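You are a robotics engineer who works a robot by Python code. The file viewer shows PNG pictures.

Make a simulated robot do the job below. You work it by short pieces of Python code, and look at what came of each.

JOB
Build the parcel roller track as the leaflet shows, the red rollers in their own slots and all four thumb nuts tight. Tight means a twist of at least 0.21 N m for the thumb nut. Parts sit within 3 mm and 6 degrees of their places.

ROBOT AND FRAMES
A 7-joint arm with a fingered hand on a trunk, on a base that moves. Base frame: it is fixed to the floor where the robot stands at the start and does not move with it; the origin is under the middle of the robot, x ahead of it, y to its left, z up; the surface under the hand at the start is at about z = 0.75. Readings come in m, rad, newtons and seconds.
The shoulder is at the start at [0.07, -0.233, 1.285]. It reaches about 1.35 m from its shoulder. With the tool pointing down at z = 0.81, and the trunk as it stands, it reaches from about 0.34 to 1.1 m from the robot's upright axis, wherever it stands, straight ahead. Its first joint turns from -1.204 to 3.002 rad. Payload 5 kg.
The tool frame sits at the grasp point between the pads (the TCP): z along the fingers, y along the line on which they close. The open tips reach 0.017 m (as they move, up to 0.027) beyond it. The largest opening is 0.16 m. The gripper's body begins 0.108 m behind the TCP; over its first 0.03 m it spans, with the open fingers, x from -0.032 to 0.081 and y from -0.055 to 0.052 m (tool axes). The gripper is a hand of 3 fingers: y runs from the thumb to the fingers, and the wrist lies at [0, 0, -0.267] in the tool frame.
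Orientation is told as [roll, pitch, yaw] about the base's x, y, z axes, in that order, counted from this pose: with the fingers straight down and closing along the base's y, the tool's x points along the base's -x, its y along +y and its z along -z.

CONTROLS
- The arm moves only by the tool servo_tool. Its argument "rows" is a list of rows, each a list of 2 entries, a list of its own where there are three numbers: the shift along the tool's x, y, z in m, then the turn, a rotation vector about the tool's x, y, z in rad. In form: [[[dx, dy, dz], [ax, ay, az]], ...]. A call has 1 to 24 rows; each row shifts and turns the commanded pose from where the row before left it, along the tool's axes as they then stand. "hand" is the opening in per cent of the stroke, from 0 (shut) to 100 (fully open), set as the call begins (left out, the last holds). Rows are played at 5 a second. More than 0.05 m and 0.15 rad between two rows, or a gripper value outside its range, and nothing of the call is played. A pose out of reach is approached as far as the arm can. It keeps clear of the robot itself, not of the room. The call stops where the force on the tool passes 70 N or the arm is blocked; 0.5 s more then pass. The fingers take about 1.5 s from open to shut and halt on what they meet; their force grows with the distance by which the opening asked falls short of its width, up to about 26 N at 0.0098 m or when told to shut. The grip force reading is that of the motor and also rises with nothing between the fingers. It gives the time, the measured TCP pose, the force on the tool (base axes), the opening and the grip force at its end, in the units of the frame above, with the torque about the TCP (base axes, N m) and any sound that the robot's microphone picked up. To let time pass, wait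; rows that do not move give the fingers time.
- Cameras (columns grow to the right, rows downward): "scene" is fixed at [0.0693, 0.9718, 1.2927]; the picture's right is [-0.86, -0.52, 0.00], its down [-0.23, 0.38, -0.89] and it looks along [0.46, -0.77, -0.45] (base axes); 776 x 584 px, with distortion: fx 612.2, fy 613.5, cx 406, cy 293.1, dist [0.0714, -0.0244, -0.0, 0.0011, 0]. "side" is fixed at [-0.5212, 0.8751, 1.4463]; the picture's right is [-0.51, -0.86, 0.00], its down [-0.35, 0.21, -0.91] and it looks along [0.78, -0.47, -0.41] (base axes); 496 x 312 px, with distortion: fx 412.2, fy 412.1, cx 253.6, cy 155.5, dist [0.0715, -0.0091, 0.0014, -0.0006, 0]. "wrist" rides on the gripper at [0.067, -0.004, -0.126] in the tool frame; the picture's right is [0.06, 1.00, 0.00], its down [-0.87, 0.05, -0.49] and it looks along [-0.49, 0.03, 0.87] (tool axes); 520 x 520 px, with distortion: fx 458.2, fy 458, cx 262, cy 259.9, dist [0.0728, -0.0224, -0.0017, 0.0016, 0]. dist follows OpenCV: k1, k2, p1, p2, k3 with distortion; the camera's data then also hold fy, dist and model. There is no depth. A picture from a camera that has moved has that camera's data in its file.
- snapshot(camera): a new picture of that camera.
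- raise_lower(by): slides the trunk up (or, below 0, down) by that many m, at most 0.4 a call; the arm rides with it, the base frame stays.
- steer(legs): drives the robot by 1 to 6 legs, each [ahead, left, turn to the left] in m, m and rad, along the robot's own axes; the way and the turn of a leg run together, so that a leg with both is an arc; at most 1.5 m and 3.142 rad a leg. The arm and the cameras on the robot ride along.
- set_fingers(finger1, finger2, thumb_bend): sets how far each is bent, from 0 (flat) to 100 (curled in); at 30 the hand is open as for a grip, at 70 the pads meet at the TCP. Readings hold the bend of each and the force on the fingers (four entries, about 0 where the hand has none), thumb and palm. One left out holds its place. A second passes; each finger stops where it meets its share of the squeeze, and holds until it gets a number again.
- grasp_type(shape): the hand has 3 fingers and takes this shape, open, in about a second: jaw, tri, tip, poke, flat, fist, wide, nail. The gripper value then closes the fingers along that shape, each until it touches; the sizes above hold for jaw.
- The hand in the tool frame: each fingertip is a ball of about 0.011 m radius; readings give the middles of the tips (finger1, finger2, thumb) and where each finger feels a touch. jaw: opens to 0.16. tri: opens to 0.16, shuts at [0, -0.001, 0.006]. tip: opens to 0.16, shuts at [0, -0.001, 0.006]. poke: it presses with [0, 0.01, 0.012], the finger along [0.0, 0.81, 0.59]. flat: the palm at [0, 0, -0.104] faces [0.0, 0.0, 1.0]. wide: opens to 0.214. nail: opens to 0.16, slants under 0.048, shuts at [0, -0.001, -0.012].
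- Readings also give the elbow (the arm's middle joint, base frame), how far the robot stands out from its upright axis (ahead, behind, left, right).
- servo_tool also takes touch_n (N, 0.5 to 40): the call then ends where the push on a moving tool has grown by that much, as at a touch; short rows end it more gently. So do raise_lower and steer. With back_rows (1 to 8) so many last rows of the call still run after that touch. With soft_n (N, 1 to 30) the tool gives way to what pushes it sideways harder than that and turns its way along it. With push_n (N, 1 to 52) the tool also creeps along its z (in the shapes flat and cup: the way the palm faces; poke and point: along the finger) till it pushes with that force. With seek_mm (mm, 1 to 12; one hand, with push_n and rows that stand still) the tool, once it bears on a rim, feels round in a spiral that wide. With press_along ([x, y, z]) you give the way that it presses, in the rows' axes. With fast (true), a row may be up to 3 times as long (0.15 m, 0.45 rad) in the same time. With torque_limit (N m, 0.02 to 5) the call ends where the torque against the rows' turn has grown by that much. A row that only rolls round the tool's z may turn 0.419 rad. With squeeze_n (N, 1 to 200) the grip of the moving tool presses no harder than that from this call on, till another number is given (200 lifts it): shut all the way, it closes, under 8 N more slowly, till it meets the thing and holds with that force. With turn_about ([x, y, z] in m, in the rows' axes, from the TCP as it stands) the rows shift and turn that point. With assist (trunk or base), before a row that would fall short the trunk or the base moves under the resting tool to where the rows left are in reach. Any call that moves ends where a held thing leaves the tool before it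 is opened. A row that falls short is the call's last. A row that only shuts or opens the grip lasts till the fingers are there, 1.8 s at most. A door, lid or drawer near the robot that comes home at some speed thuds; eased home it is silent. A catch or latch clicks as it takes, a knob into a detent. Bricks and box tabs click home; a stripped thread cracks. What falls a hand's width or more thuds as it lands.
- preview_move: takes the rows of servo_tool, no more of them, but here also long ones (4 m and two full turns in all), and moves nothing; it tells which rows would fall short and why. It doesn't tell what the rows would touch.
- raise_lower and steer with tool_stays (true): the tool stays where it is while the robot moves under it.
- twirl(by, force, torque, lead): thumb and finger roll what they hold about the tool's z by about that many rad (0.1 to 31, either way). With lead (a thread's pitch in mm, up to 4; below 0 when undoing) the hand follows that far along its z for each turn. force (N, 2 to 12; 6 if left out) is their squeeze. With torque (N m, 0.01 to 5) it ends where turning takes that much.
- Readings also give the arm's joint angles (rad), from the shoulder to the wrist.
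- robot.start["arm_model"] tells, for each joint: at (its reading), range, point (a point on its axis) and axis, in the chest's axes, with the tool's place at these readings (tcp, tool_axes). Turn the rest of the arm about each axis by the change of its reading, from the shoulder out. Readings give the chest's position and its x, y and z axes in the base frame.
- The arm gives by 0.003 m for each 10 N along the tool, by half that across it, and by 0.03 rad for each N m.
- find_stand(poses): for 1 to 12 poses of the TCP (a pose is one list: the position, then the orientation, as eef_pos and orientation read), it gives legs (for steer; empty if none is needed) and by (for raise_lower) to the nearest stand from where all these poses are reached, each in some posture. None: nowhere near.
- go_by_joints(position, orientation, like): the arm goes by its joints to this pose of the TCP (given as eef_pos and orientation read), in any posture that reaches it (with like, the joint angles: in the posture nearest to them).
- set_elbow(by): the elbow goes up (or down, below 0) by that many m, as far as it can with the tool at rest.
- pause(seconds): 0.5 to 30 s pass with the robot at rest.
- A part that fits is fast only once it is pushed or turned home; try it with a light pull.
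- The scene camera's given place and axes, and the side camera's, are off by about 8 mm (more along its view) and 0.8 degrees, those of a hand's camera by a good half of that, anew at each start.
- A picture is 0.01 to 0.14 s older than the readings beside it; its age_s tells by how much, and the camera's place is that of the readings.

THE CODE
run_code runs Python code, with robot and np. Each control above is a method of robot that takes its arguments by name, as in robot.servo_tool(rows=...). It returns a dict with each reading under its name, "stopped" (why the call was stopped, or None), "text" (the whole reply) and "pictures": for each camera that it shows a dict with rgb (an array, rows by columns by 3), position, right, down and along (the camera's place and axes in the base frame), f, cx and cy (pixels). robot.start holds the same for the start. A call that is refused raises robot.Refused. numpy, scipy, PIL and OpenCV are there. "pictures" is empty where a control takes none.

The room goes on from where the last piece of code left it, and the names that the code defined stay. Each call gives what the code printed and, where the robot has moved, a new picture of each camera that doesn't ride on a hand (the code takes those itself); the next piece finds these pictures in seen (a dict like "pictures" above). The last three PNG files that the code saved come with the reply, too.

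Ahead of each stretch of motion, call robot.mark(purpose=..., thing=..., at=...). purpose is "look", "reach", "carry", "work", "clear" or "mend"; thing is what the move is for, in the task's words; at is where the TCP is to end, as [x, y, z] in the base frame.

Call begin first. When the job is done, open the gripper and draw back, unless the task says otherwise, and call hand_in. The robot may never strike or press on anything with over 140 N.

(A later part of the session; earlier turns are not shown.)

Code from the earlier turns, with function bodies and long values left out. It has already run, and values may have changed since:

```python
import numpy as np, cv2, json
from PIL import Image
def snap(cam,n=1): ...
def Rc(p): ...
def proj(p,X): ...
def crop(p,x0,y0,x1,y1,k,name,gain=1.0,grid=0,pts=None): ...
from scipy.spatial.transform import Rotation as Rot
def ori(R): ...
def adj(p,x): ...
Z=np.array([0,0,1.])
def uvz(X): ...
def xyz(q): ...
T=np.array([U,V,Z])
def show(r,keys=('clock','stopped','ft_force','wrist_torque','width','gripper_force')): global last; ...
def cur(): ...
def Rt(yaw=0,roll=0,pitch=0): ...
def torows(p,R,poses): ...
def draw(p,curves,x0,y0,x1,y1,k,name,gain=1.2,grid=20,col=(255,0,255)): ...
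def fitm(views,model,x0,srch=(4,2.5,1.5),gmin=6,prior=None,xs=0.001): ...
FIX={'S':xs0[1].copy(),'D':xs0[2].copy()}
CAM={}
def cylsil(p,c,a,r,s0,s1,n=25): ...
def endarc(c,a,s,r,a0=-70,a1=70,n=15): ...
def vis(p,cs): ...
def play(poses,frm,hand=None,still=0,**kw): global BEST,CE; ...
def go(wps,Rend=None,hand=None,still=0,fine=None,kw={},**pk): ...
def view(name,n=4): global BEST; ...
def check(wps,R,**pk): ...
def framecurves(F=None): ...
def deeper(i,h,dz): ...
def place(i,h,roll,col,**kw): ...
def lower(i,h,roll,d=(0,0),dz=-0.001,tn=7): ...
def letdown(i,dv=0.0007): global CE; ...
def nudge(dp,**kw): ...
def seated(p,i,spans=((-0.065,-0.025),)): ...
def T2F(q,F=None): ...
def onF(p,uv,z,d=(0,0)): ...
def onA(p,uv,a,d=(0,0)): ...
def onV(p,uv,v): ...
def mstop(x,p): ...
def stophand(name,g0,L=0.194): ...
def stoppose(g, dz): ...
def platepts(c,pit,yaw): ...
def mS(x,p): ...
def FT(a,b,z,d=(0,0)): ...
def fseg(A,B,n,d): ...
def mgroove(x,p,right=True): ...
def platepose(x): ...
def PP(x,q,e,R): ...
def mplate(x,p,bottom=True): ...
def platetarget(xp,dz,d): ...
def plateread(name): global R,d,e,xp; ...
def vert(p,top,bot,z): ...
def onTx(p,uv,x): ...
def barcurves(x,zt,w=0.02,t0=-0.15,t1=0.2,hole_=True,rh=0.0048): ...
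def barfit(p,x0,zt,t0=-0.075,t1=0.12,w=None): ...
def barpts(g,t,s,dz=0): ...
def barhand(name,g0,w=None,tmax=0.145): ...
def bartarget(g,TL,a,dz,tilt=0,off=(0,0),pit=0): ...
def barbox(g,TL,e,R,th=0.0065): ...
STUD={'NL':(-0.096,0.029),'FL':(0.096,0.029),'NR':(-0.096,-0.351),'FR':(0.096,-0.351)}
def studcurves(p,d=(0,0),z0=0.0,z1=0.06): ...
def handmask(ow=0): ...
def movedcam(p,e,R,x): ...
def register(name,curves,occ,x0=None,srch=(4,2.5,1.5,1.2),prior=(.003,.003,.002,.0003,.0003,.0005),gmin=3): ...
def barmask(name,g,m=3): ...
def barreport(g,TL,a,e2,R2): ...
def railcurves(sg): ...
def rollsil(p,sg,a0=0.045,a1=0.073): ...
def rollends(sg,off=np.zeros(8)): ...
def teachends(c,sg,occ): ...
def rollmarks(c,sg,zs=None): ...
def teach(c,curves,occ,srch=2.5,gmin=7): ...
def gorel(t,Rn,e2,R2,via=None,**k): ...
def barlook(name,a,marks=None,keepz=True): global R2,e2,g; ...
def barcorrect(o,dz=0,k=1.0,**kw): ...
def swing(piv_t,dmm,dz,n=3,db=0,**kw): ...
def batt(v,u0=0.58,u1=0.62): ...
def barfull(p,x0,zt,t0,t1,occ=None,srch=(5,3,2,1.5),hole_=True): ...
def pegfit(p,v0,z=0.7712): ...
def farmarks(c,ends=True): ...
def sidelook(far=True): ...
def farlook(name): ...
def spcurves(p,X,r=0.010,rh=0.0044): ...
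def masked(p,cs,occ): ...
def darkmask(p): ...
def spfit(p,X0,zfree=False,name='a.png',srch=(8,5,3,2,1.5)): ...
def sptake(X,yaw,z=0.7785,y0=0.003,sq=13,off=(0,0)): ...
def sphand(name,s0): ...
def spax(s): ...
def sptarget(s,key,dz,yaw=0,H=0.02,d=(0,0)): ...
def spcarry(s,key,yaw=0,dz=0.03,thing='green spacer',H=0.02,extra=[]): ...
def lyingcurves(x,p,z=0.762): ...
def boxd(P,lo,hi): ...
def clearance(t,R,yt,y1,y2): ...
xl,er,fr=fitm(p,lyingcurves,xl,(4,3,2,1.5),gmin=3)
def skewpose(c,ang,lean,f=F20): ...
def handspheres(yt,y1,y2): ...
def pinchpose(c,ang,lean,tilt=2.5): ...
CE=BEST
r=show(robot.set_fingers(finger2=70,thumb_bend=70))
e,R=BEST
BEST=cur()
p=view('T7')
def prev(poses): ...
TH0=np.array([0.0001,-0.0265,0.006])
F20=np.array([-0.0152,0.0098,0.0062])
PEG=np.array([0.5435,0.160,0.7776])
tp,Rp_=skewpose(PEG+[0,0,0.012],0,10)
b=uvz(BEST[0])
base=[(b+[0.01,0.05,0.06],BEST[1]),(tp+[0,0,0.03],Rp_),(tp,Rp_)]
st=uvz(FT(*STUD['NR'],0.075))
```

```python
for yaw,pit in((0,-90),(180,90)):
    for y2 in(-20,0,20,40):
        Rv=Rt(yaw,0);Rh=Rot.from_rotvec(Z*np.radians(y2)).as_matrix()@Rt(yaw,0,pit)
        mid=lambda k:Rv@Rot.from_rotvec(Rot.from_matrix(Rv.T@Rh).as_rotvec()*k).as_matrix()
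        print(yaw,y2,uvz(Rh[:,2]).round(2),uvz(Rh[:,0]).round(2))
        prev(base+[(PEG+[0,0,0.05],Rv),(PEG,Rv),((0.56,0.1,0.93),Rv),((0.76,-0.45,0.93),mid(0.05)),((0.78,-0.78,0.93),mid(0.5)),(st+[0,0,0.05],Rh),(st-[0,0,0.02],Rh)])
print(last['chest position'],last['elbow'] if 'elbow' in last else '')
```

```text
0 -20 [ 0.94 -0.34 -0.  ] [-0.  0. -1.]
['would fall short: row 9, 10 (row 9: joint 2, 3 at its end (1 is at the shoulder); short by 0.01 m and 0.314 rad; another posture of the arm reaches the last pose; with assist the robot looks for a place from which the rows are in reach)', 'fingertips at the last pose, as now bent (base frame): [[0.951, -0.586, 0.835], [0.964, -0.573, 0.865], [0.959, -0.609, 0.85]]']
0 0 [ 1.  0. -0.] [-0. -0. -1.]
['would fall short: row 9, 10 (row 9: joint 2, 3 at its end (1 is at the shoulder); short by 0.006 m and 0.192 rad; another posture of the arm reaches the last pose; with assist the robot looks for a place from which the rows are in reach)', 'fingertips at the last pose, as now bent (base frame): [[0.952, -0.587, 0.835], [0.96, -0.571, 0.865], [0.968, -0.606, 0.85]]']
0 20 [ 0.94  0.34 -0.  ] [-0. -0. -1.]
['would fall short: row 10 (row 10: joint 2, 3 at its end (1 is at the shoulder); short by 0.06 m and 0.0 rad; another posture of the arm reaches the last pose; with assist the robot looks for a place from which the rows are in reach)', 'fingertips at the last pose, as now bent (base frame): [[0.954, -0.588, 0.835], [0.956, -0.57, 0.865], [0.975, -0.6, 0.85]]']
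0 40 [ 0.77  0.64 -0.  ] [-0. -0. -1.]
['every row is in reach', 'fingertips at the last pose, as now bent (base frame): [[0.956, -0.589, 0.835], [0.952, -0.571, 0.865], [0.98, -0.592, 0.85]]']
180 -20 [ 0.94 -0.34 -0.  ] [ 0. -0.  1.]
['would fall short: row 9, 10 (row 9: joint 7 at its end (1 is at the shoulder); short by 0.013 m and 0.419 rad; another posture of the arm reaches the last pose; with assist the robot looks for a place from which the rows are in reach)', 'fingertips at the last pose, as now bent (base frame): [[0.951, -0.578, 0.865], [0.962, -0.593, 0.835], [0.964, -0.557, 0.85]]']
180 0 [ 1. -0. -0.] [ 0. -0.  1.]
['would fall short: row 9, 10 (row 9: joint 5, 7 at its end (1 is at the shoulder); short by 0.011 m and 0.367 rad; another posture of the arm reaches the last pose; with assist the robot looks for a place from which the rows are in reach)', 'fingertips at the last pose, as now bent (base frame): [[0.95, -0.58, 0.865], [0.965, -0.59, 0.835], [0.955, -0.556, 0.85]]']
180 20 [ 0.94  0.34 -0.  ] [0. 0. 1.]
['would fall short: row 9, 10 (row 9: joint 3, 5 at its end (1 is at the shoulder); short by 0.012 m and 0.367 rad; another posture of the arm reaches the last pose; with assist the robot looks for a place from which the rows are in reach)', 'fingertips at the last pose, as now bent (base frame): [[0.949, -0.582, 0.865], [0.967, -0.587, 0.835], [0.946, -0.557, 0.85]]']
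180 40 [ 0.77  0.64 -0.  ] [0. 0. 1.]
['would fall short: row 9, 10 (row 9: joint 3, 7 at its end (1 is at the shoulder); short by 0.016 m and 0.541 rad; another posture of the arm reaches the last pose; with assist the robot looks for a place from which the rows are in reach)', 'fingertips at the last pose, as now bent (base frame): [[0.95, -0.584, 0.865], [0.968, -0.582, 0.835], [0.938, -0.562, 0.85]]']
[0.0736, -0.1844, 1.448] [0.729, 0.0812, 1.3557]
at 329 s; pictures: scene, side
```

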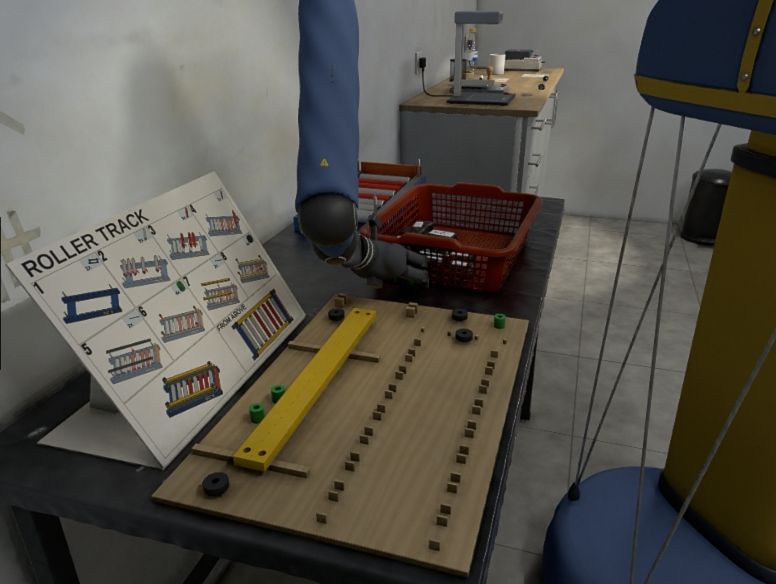

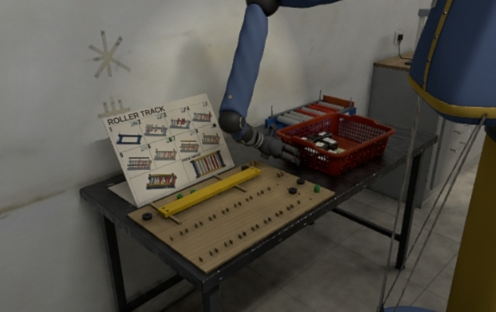

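```python
st=uvz(FT(*STUD['FL'],0.075))
for yaw,pit in((180,90),(0,-90)):
    for y2 in(-75,-60,-45,-30):
        Rv=Rt(yaw,0);Rh=Rot.from_rotvec(Z*np.radians(y2)).as_matrix()@Rt(yaw,0,pit)
        mid=lambda k:Rv@Rot.from_rotvec(Rot.from_matrix(Rv.T@Rh).as_rotvec()*k).as_matrix()
        print(yaw,y2,uvz(Rh[:,2]).round(2),uvz(Rh[:,0]).round(2))
        rows=torows(*CE,[(xyz(t),R) for t,R in base+[(PEG+[0,0,0.05],Rv),(PEG,Rv),((0.56,0.12,0.92),Rv),((0.78,-0.2,0.93),mid(0.3)),((0.92,-0.37,0.92),mid(0.8)),(st+[0,0,0.03],Rh),(st-[0,0,0.03],Rh)]])
        print('   ',robot.preview_move(rows=rows)['text'].split('\n')[0][:150])
```

```text
180 -75 [ 0.26 -0.97 -0.  ] [ 0. -0.  1.]
    would fall short: row 8, 9, 10 (row 8: joint 3, 5 at its end (1 is at the shoulder); short by 0.147 m and 0.663 rad; another posture of the arm reache
180 -60 [ 0.5  -0.87 -0.  ] [ 0. -0.  1.]
    would fall short: row 8, 9, 10 (row 8: joint 3, 5 at its end (1 is at the shoulder); short by 0.144 m and 0.611 rad; another posture of the arm reache
180 -45 [ 0.71 -0.71 -0.  ] [ 0. -0.  1.]
    would fall short: row 8, 9, 10 (row 8: joint 3, 5 at its end (1 is at the shoulder); short by 0.134 m and 0.541 rad; another posture of the arm reache
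180 -30 [ 0.87 -0.5  -0.  ] [ 0. -0.  1.]
    would fall short: row 8, 9, 10 (row 8: joint 3, 5 at its end (1 is at the shoulder); short by 0.119 m and 0.436 rad; another posture of the arm reache
0 -75 [ 0.26 -0.97 -0.  ] [-0.  0. -1.]
    would fall short: row 8, 9, 10 (row 8: joint 3, 5 at its end (1 is at the shoulder); short by 0.147 m and 0.663 rad; another posture of the arm reache
0 -60 [ 0.5  -0.87 -0.  ] [-0.  0. -1.]
    would fall short: row 8, 9, 10 (row 8: joint 3, 5 at its end (1 is at the shoulder); short by 0.145 m and 0.611 rad; another posture of the arm reache
0 -45 [ 0.71 -0.71 -0.  ] [-0.  0. -1.]
    would fall short: row 8, 9, 10 (row 8: joint 3, 5 at its end (1 is at the shoulder); short by 0.133 m and 0.541 rad; another posture of the arm reache
0 -30 [ 0.87 -0.5  -0.  ] [-0.  0. -1.]
    would fall short: row 8, 9, 10 (row 8: joint 3, 5 at its end (1 is at the shoulder); short by 0.12 m and 0.454 rad; another posture of the arm reaches
at 329 s; pictures: scene, side
```

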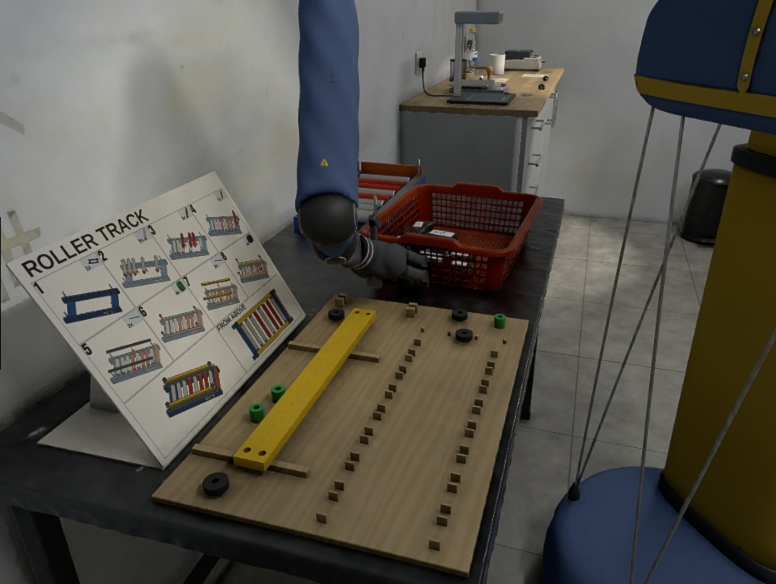

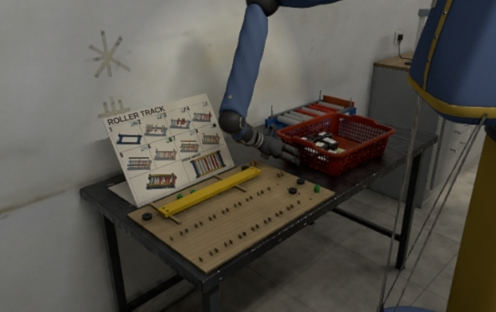

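```python
S=CAM['S4']
def pegcurves(x,p,z=0.7712):
    o=[]
    for s in(-0.00915,0.00915):
        v=x[1]+s+0.0015;o+=[xyz(np.linspace((x[0]-0.0059,v,0.7605),(x[0]-0.0059,v,z-0.001),6)),xyz(np.linspace((x[0]+0.0059,v,0.7605),(x[0]+0.0059,v,z-0.001),6)),xyz(np.linspace((x[0]-0.005,v,z),(x[0]+0.005,v,z),6)),xyz(np.linspace((x[0]-0.005,v,0.759),(x[0]+0.005,v,0.759),6))]
    return o
cs=[]
for u0 in(0.5435,0.4145):
    for v0 in(0.160,0.2124,0.2646):
        x,er,fr=fitm(S,pegcurves,[u0,v0],(2.5,1.5,1.2),gmin=3);print(u0,v0,x,round(er,2));cs+=[proj(S,c) for c in pegcurves(x,S)]
draw(S,cs,360,350,510,450,7,'a.png',1.4,10)
TH1=np.array([0,-0.0195,0.005]);F21=np.array([-0.015,0.018,0.0065])
def skew2(c,ang,lean,th=TH1,f=F21):
    dt=(f-th)/np.linalg.norm(f-th);zt=np.array([0,0,1.])-dt*dt[2];zt/=np.linalg.norm(zt);A=np.c_[np.cross(dt,zt),dt,zt]
    dw=xyz([-np.cos(np.radians(ang)),-np.sin(np.radians(ang)),0]);zw=Rot.from_rotvec(dw*np.radians(lean)).as_matrix()@(-Z);B=np.c_[np.cross(dw,zw),dw,zw]
    R=B@A.T;return np.array(c)-uvz(R@((f+th)/2)),R
for PEG in(np.array([0.4145,0.2124,0.7776]),np.array([0.5435,0.2124,0.7776])):
    A_=skew2(PEG,0,10,TH0,F20);B_=skew2(PEG+[0.005,0,0],-90,62);C_=skew2([0.49,0.2124,0.775],-90,-18);up=np.array([0,0,0.04])
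    print(np.degrees(ori(T@A_[1])).round(),np.degrees(ori(T@B_[1])).round(),np.degrees(ori(T@C_[1])).round(),uvz(B_[1][:,2]))
    rows=torows(*CE,[(xyz(t),R) for t,R in[(b+[0.01,0.05,0.06],BEST[1]),(A_[0]+up,A_[1]),A_,(A_[0]+up,A_[1]),(B_[0]+up,B_[1]),B_,(B_[0]+up,B_[1]),(C_[0]+up,C_[1]),C_]])
    print('   ',robot.preview_move(rows=rows)['text'].split('\n')[0][:150])
```

```text
0.5435 0.16 [0.5437 0.161 ] 0.12
0.5435 0.2124 [0.5439 0.2128] 0.17
0.5435 0.2646 [0.5441 0.2648] 0.1
0.4145 0.16 [0.4135 0.1613] 0.11
0.4145 0.2124 [0.4138 0.213 ] 0.15
0.4145 0.2646 [0.4137 0.265 ] 0.12
[  4.   9. 113.] [36. 54. 40.] [ -5. -17.  23.] [-0.8823  0.0371 -0.4691]
    every row is in reach
[  4.   9. 113.] [36. 54. 40.] [ -5. -17.  23.] [-0.8823  0.0371 -0.4691]
    every row is in reach
at 329 s; pictures: scene, side, a.png
```

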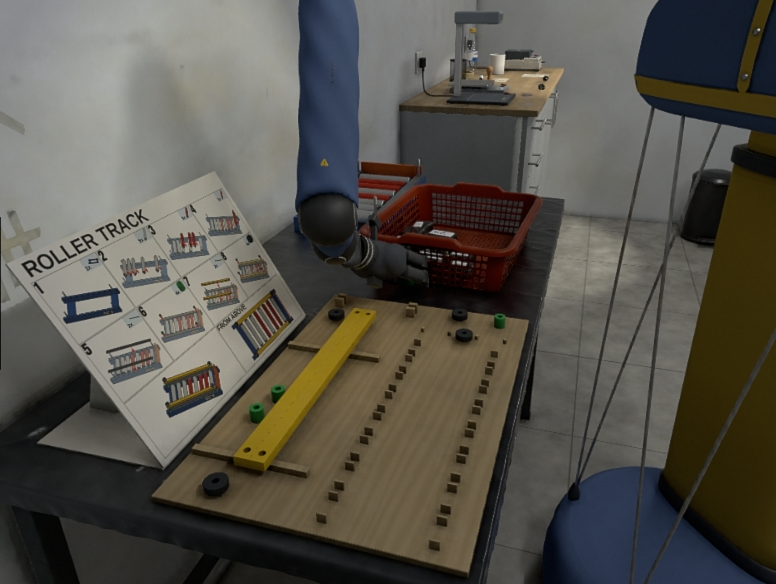

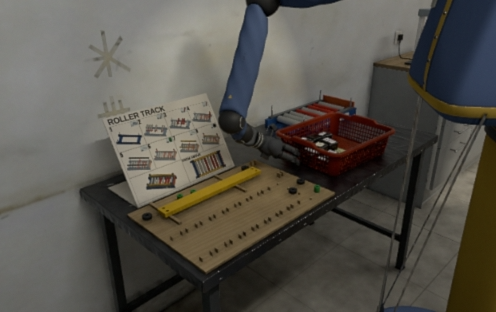

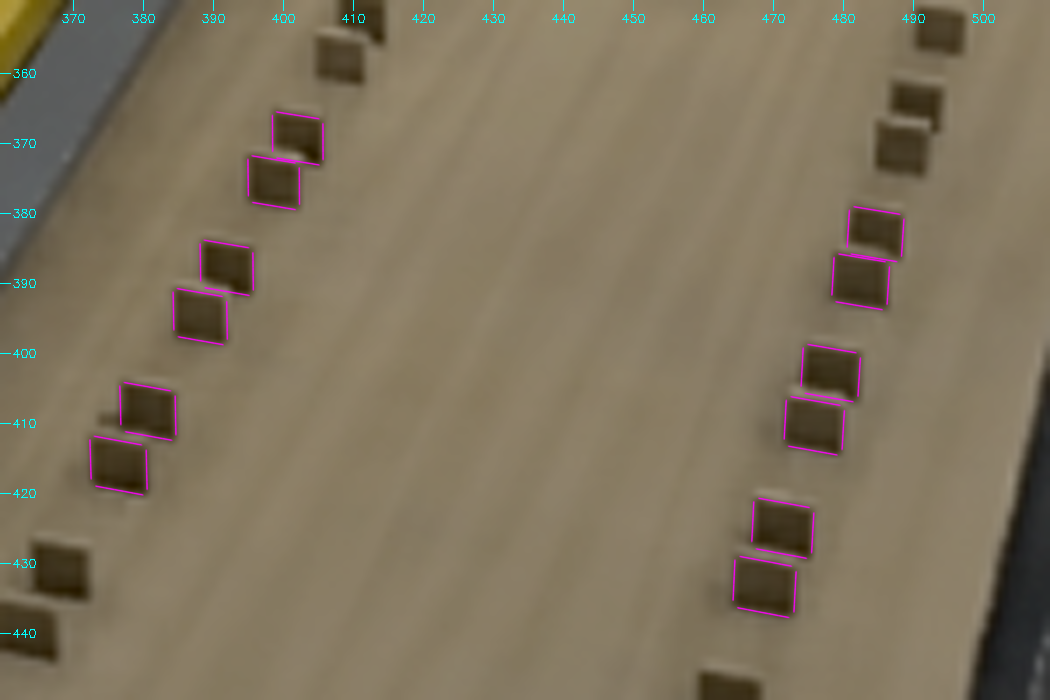

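```python
PEG=np.array([0.4133,0.2126,0.7776]);CE=BEST
tA,RA=skew2(PEG+[0,0,0.014],0,12,TH0,F20);b=uvz(BEST[0]);zt=uvz(BEST[1][:,2])
robot.mark(purpose='mend',thing='green spacer',at=list(xyz(tA-[0,0,0.014])))
wps=[b-zt*0.075,(0.56,0.02,0.835),tA+[0.005,-0.005,0.03],tA]
pk=dict(blend=[0.03,0.08,0.025],rot=(0.2,0.8),vmax=0.04,acc=0.012)
if check(wps,RA,**pk):
    go(wps,RA,**pk);print(last['fingertips'],last['bend'],last.get('touch'))
    p=view('T8');draw(p,vis(p,pegcurves(PEG[:2],p)),0,0,520,520,2,'a.png',1.5)
    S=adj(snap('scene',6),FIX['S']);crop(S,420,330,540,440,8,'b.png',1.6,10)
```

```text
preview: every row is in reach
uvz [0.4093 0.2036 0.7972] rpy(table) [  4.87  11.06 113.2 ] clock=333.0 stopped=None ft_force=[0.0, 0.7, 0.4] wrist_torque=[0.01, -0.01, 0.03] width=0.0139 gripper_force=2.2
  rows 16 err mm [ 0.7 -0.3 -2.5] deg [-0.07 -0.15 -0.08] q [1.539, 0.024, -2.225, 1.735, -1.073, 0.019, 0.41]
  fingers [0.0, 1.9, 0.0, 0.0, 1.7, 0.0] 
[[0.0149, -0.0037, -0.0047], [-0.0152, 0.0098, 0.0062], [0.0001, -0.0265, 0.0062]] [77.0, 70.0, 64.0] [None, [-0.0109, 0.0019, 0.0063], [-0.0028, -0.016, 0.0051]]
T8 tool [0.4089 0.2045 0.7974] [  4.94  11.11 113.21] cam-eef [-0.9  1.8  0.3]
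at 333 s; pictures: scene, side, a.png, b.png
```

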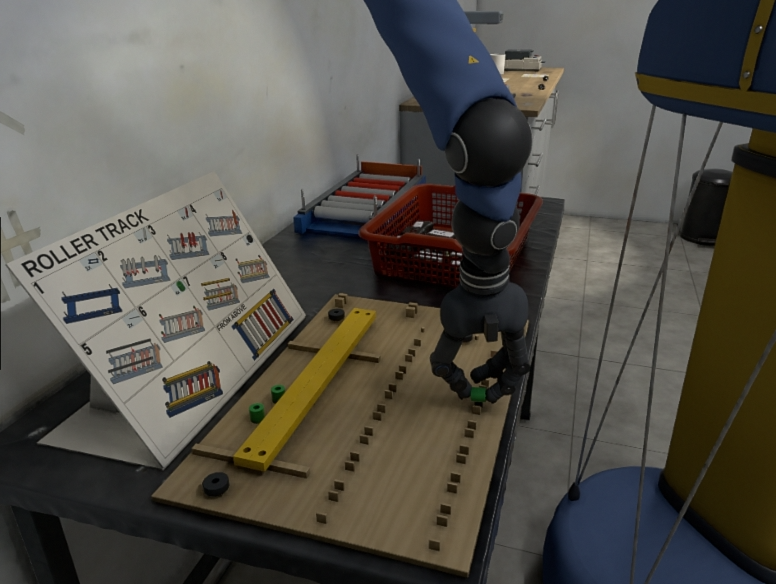

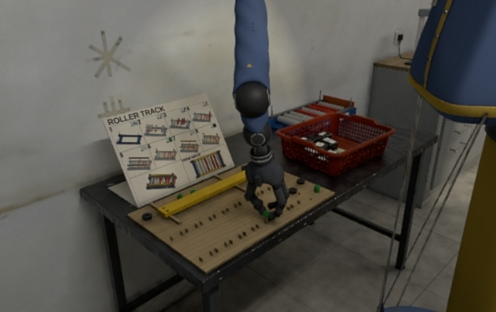

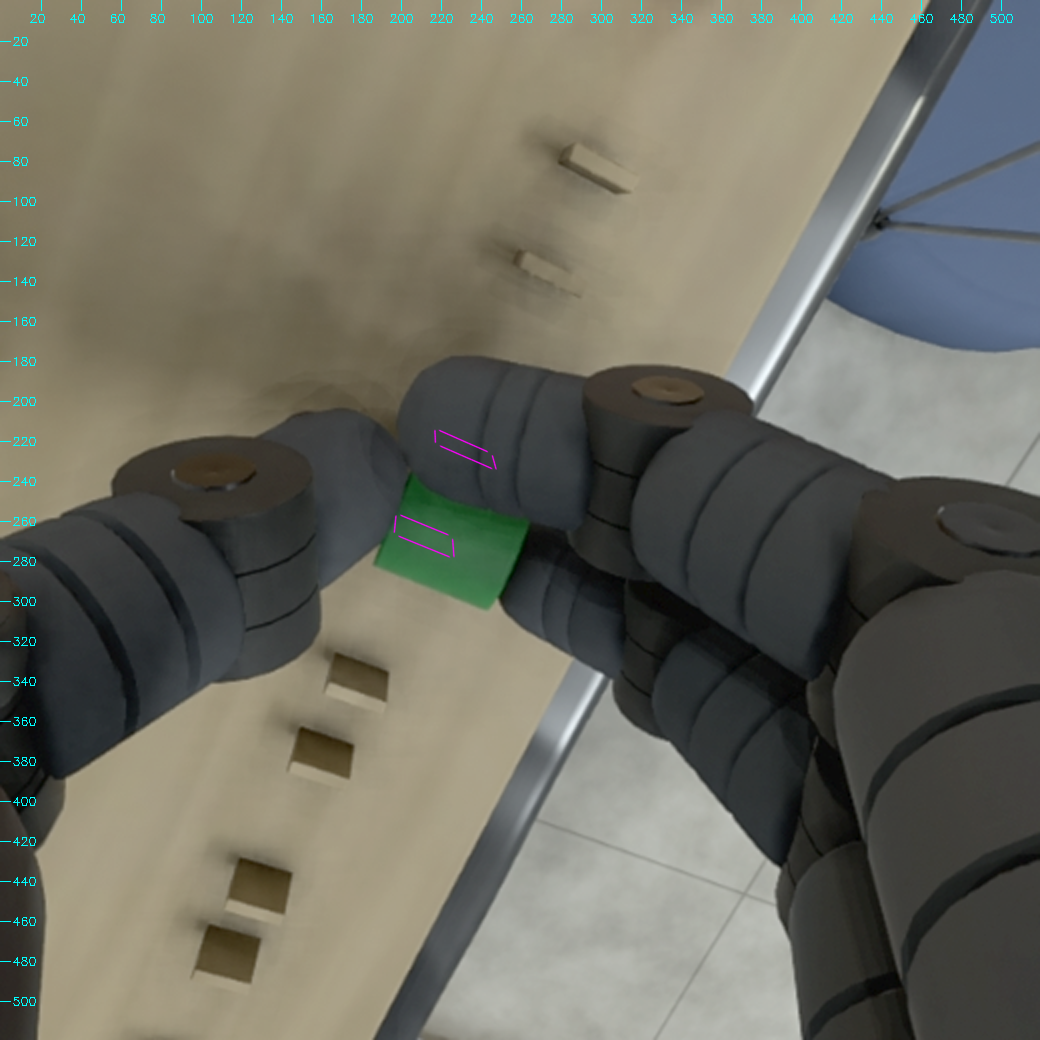

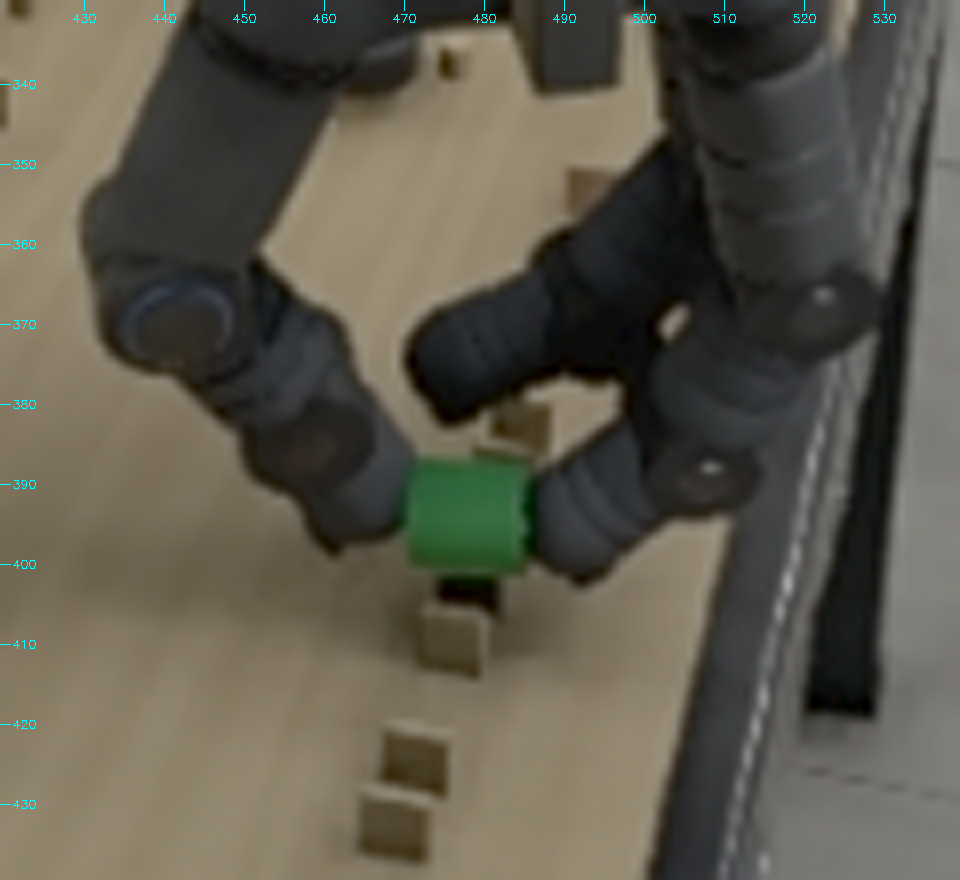

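```python
e,R=BEST
def lyingcurves3(x,p):
    c=xyz(x[:3]);a=xyz([np.cos(x[3]*10),np.sin(x[3]*10),x[4]*10]);a/=np.linalg.norm(a)
    if p is S: return cylsil(p,c,a,0.01,-0.008,0.008,10)+[endarc(c,a,s*0.01,0.01,*sorted((0,-100)),8) for s in(-1,1)]
    sl=cylsil(p,c,a,0.01,-0.008,0.008,10);sl=[max(sl,key=lambda k:proj(p,k)[:,1].mean())];return sl+[endarc(c,a,s*0.01,0.01,-50,10,10) for s in(-1,1)]
c0=uvz(e+R@np.array([-0.0078,-0.0075,0.006]));print(c0)
x,er,fr=fitm([p,S],lyingcurves3,np.r_[c0,0,0],(3,2,1.5),gmin=3,prior=[.003,.003,.003,.01,.01]);print(x,np.degrees(x[3:]*10),er,fr)
draw(p,[proj(p,c) for c in lyingcurves3(x,p)],160,210,300,330,7,'a.png',1.5)
draw(S,[proj(S,c) for c in lyingcurves3(x,S)],455,375,505,420,18,'b.png',1.5,10)
pg=[fitm(p,lambda x,p:[xyz(np.linspace((x[0]+s,x[1]-0.001,0.7712),(x[0]+s,x[1]+0.001,0.7712),5)) for s in(-0.0059,0.0059)]+[xyz(np.linspace((x[0]-0.005,x[1]+s,0.7712),(x[0]+0.005,x[1]+s,0.7712),10)) for s in(-0.0015,0.0015)],[0.4133,v],(4,3,2),gmin=2)[0] for v in(0.1519,0.2558,0.274)];print(pg)
```

```text
[0.4127 0.2131 0.7894]
[ 0.414   0.2131  0.7882 -0.0017  0.0073] [-0.9479  4.1936] 0.4061922975751513 1.0
[array([0.4127, 0.1524]), array([0.4127, 0.2565]), array([0.4133, 0.2747])]
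at 333 s; pictures: a.png, b.png
```

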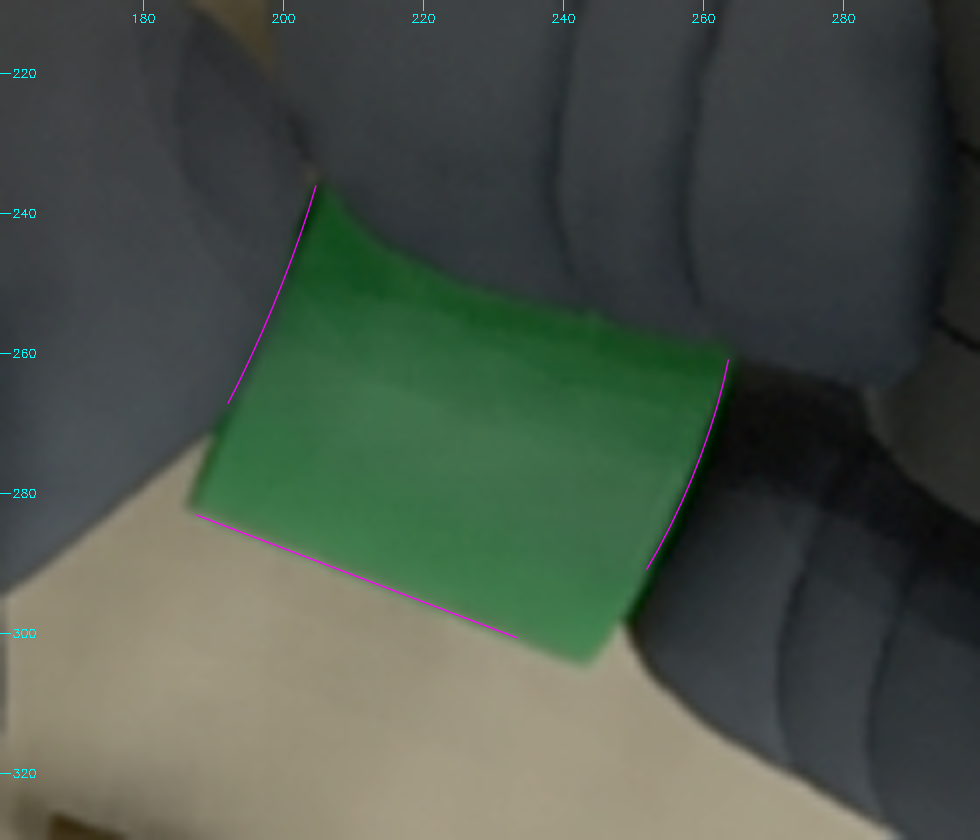

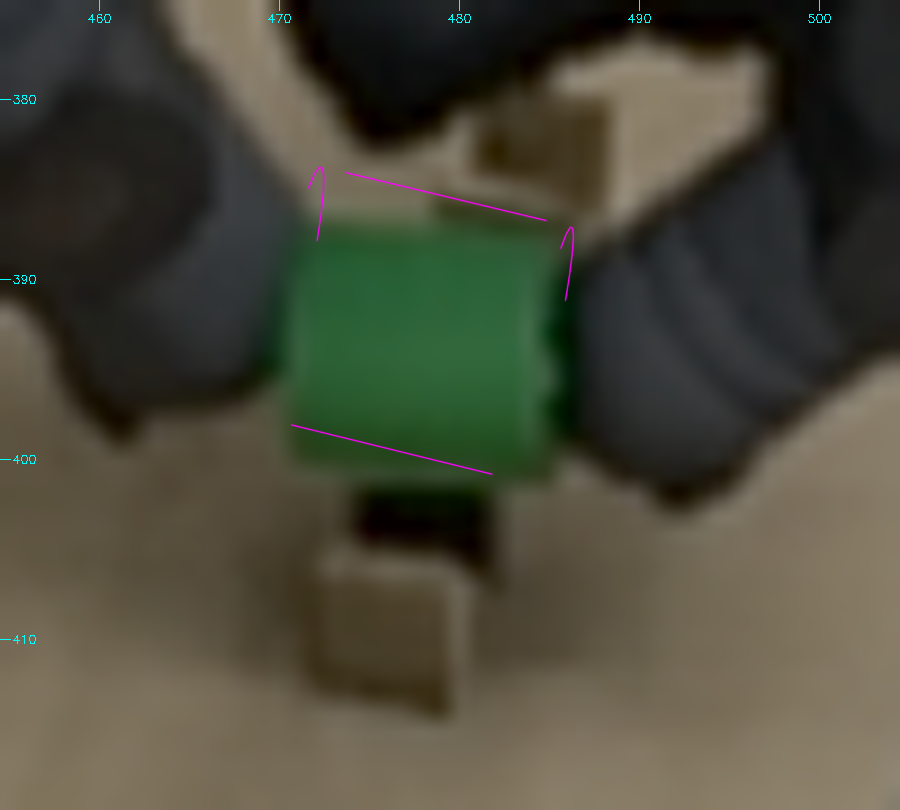

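```python
import inspect
print(last['text'])
c=view('m0');Image.fromarray(CAM['m0']['rgb']).resize((1040,1040),Image.BICUBIC).save('a.png')
S=adj(snap('scene',4),FIX['S']);Image.fromarray(S['rgb']).save('b.png')
q=proj(S,xyz(PEG)).round().astype(int);print(q,PEG)
crop(S,q[0]-70,q[1]-70,q[0]+70,q[1]+50,7,'c.png',1.2,20)
```

```text
clock: 333.0
eef_pos: [0.3458, 0.299, 0.7972]
orientation: [0.085, 0.193, 2.227]
ft_force: [0.0, 0.7, 0.4]
wrist_torque: [0.01, -0.01, 0.03]
width: 0.0139
gripper_force: 2.2
shape: fingers
bend: [77.0, 70.0, 64.0]
finger forces: [0.0, 1.9, 0.0, 0.0, 1.7, 0.0]
fingertips: [[0.0149, -0.0037, -0.0047], [-0.0152, 0.0098, 0.0062], [0.0001, -0.0265, 0.0062]]
touch: [-, [-0.0109, 0.0019, 0.0063], [-0.0028, -0.016, 0.0051]]
joint angles: [1.539, 0.024, -2.225, 1.735, -1.073, 0.019, 0.41]
elbow: [0.6151, 0.1952, 1.4152]
joints allow a turn about the tool's z of: [2.618, -3.491]
trunk travel left (down, up): [-0.839, 0.101]
robot x, y, heading: [0.0685, -0.1865, 0.941]
stands out: [0.71, 0.28, 0.28, 0.321]
chest position: [0.0739, -0.183, 1.4525]
chest axes: [[0.5895, 0.8078, -0.0048], [-0.8078, 0.5895, 0.0014], [0.0039, 0.0031, 1.0]]
m0 tool [0.4089 0.2045 0.7974] [  4.94  11.11 113.21] cam-eef [-0.9  1.8  0.3]
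[478 399] [0.4133 0.2126 0.7776]
at 333 s; pictures: a.png, b.png, c.png
```

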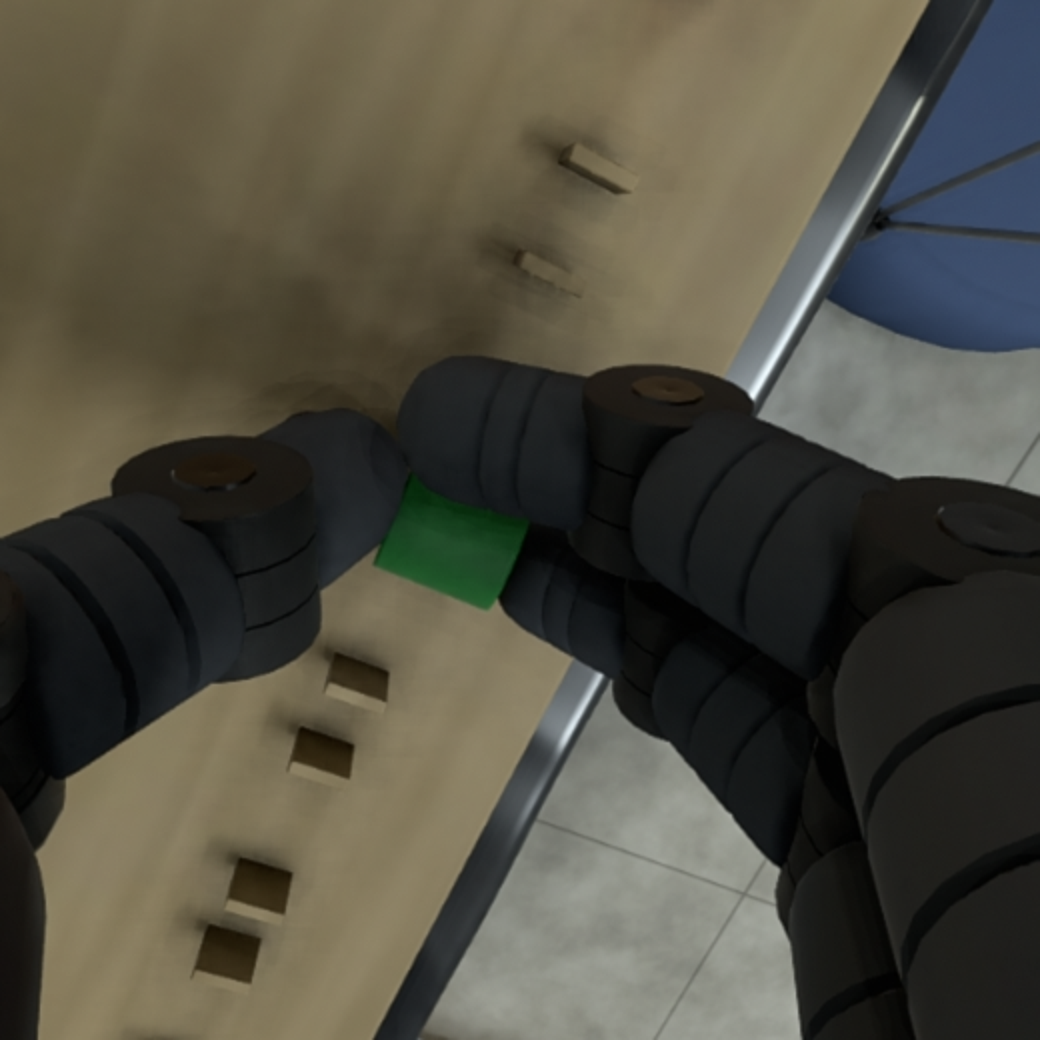

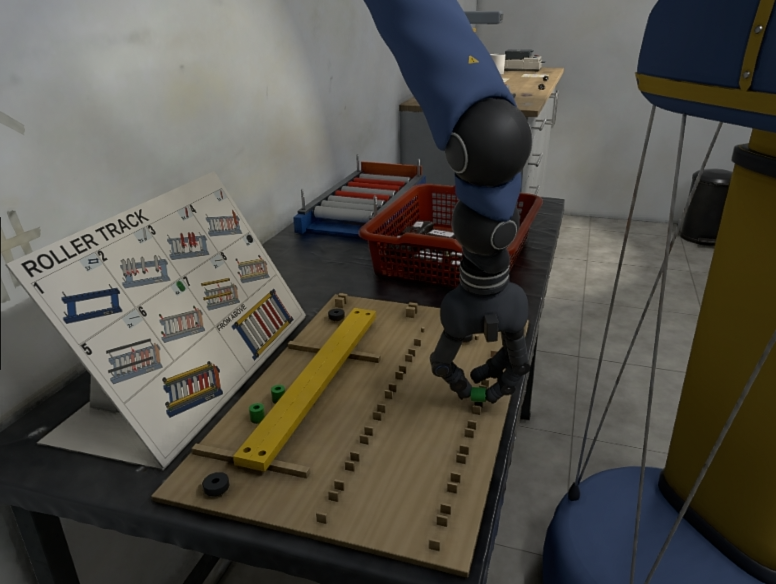

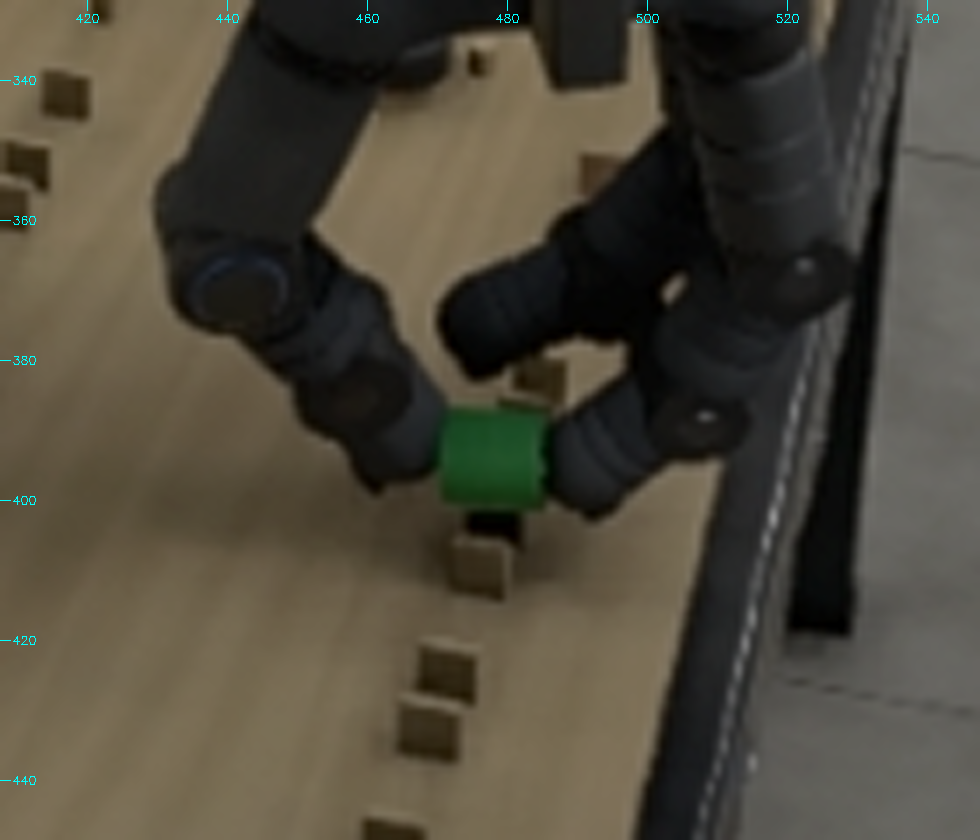

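```python
robot.mark(purpose='mend',thing='green spacer',at=list(BEST[0]-0.0095*Z))
b=uvz(BEST[0])
go([b+[0,-0.0003,-0.0090]],None,fine=True,acc=0.004,still=1)
c=view('m1');S=adj(snap('scene',4),FIX['S'])
crop(S,q[0]-40,q[1]-40,q[0]+40,q[1]+30,12,'c.png',1.2,20)
crop(CAM['m1'],150,190,330,370,5,'a.png',1.4,20)
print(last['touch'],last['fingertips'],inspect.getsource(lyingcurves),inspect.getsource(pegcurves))
```

```text
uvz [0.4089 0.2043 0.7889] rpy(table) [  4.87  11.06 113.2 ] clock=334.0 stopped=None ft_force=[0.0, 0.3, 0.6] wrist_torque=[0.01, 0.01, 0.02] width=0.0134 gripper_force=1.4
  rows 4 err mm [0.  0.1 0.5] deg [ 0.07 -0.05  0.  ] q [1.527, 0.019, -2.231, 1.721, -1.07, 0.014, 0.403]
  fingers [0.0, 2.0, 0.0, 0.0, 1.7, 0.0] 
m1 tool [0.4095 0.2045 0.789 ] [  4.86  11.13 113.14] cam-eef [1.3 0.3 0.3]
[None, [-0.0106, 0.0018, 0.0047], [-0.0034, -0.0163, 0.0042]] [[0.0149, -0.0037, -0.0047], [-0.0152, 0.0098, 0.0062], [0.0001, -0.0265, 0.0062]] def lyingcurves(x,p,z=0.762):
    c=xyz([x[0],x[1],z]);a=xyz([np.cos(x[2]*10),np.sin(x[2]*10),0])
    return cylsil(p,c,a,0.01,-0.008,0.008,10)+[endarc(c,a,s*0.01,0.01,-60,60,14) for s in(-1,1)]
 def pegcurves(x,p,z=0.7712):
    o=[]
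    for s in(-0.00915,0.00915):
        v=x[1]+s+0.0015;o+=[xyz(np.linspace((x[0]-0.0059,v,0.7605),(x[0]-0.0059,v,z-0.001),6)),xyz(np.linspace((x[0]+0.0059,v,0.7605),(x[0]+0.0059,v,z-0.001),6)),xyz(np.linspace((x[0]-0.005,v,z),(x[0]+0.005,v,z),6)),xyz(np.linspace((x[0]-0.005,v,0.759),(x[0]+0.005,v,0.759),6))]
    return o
at 334 s; pictures: scene, side, c.png, a.png
```

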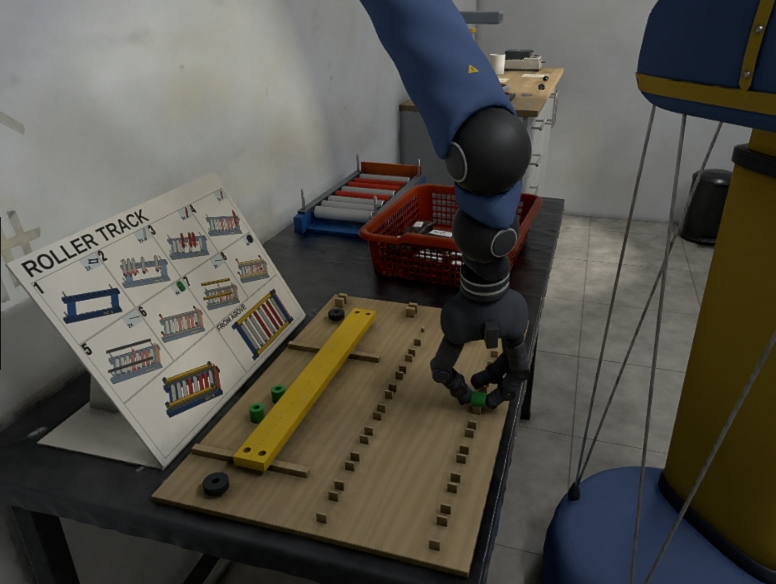

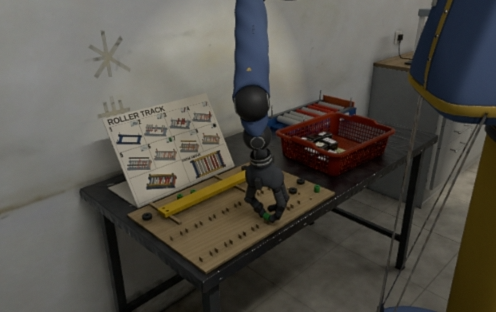

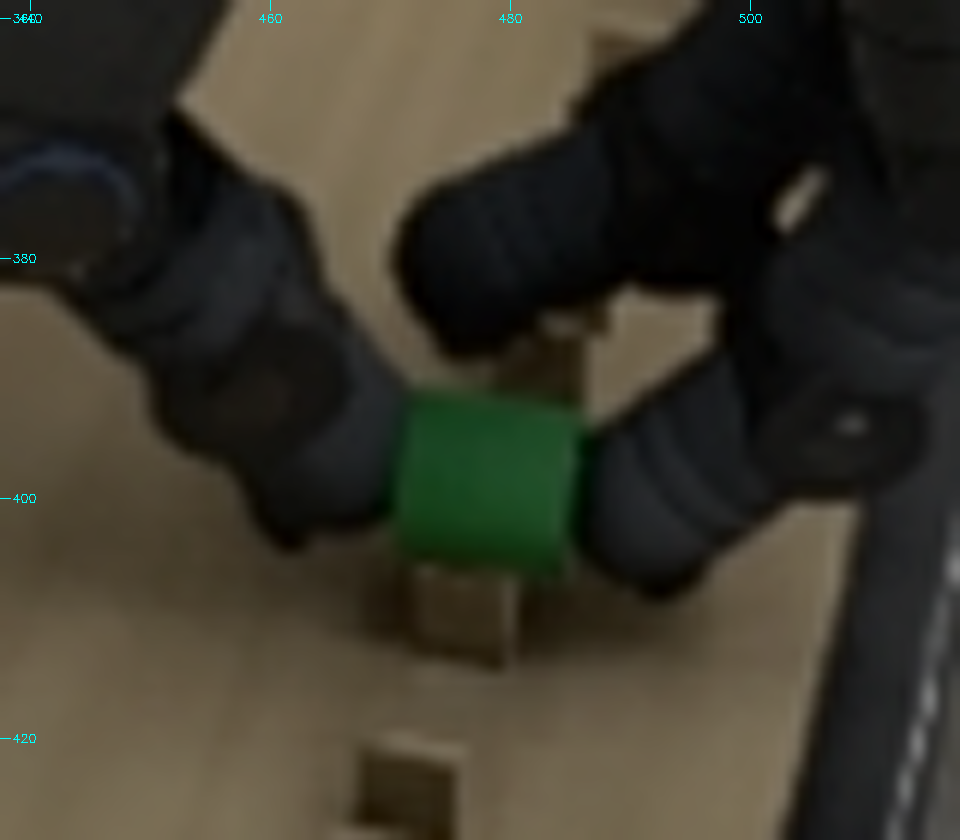

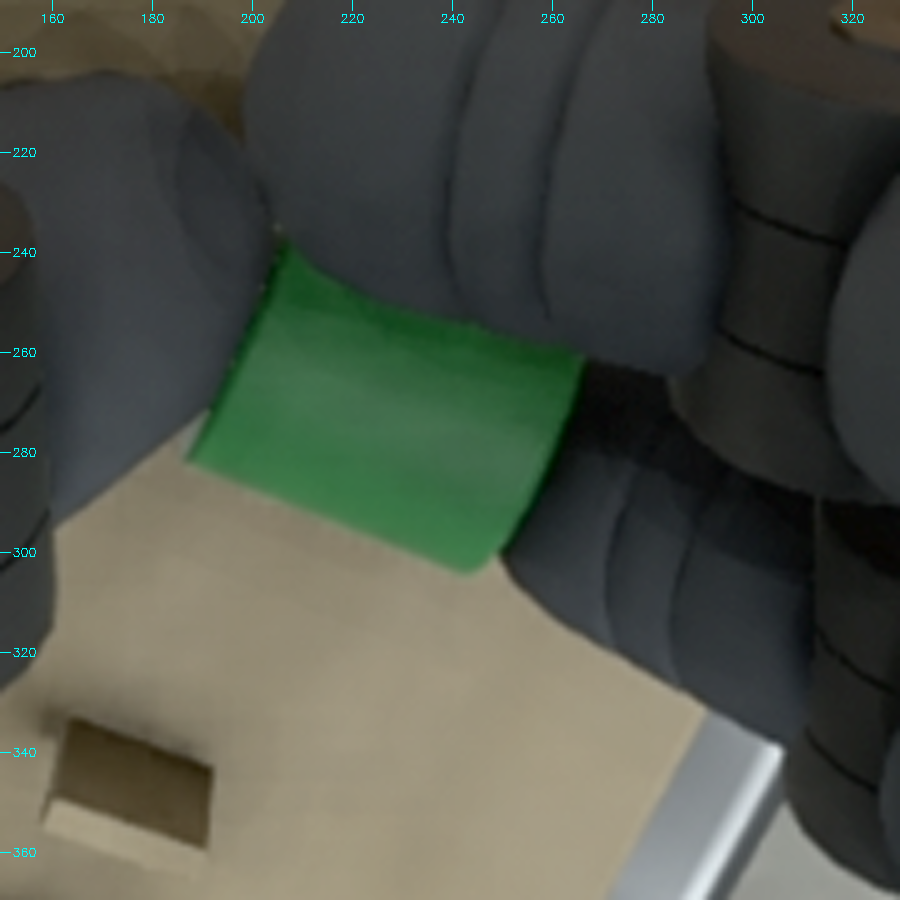

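```python
robot.mark(purpose='mend',thing='green spacer',at=list(BEST[0]))
b_=BEST;r=robot.set_fingers(finger2=60,thumb_bend=58);show(r);print(r['bend'],r['fingertips'],r['finger forces'])
c=view('m2');S=adj(snap('scene',4),FIX['S'])
crop(S,q[0]-40,q[1]-40,q[0]+40,q[1]+30,12,'c.png',1.2,20)
crop(CAM['m2'],150,190,330,370,5,'a.png',1.4,20)
print(TH1,F21)
```

```text
uvz [0.4093 0.2047 0.7886] rpy(table) [  4.87  11.06 113.2 ] clock=335.3 stopped=None ft_force=[0.0, -0.9, 0.1] wrist_torque=[-0.01, 0.03, 0.03] width=0.0229 gripper_force=0.0
[77.0, 66.0, 57.0] [[0.0149, -0.0037, -0.0047], [-0.0146, 0.0176, 0.0065], [-0.0005, -0.0373, 0.0058]] [0.0, 0.0, 0.0, 0.1, 0.1, 0.0]
m2 tool [0.4099 0.2048 0.7887] [  4.85  11.13 113.14] cam-eef [1.3 0.3 0.3]
[ 0.     -0.0195  0.005 ] [-0.015   0.018   0.0065]
at 335 s; pictures: scene, side, c.png, a.png
```

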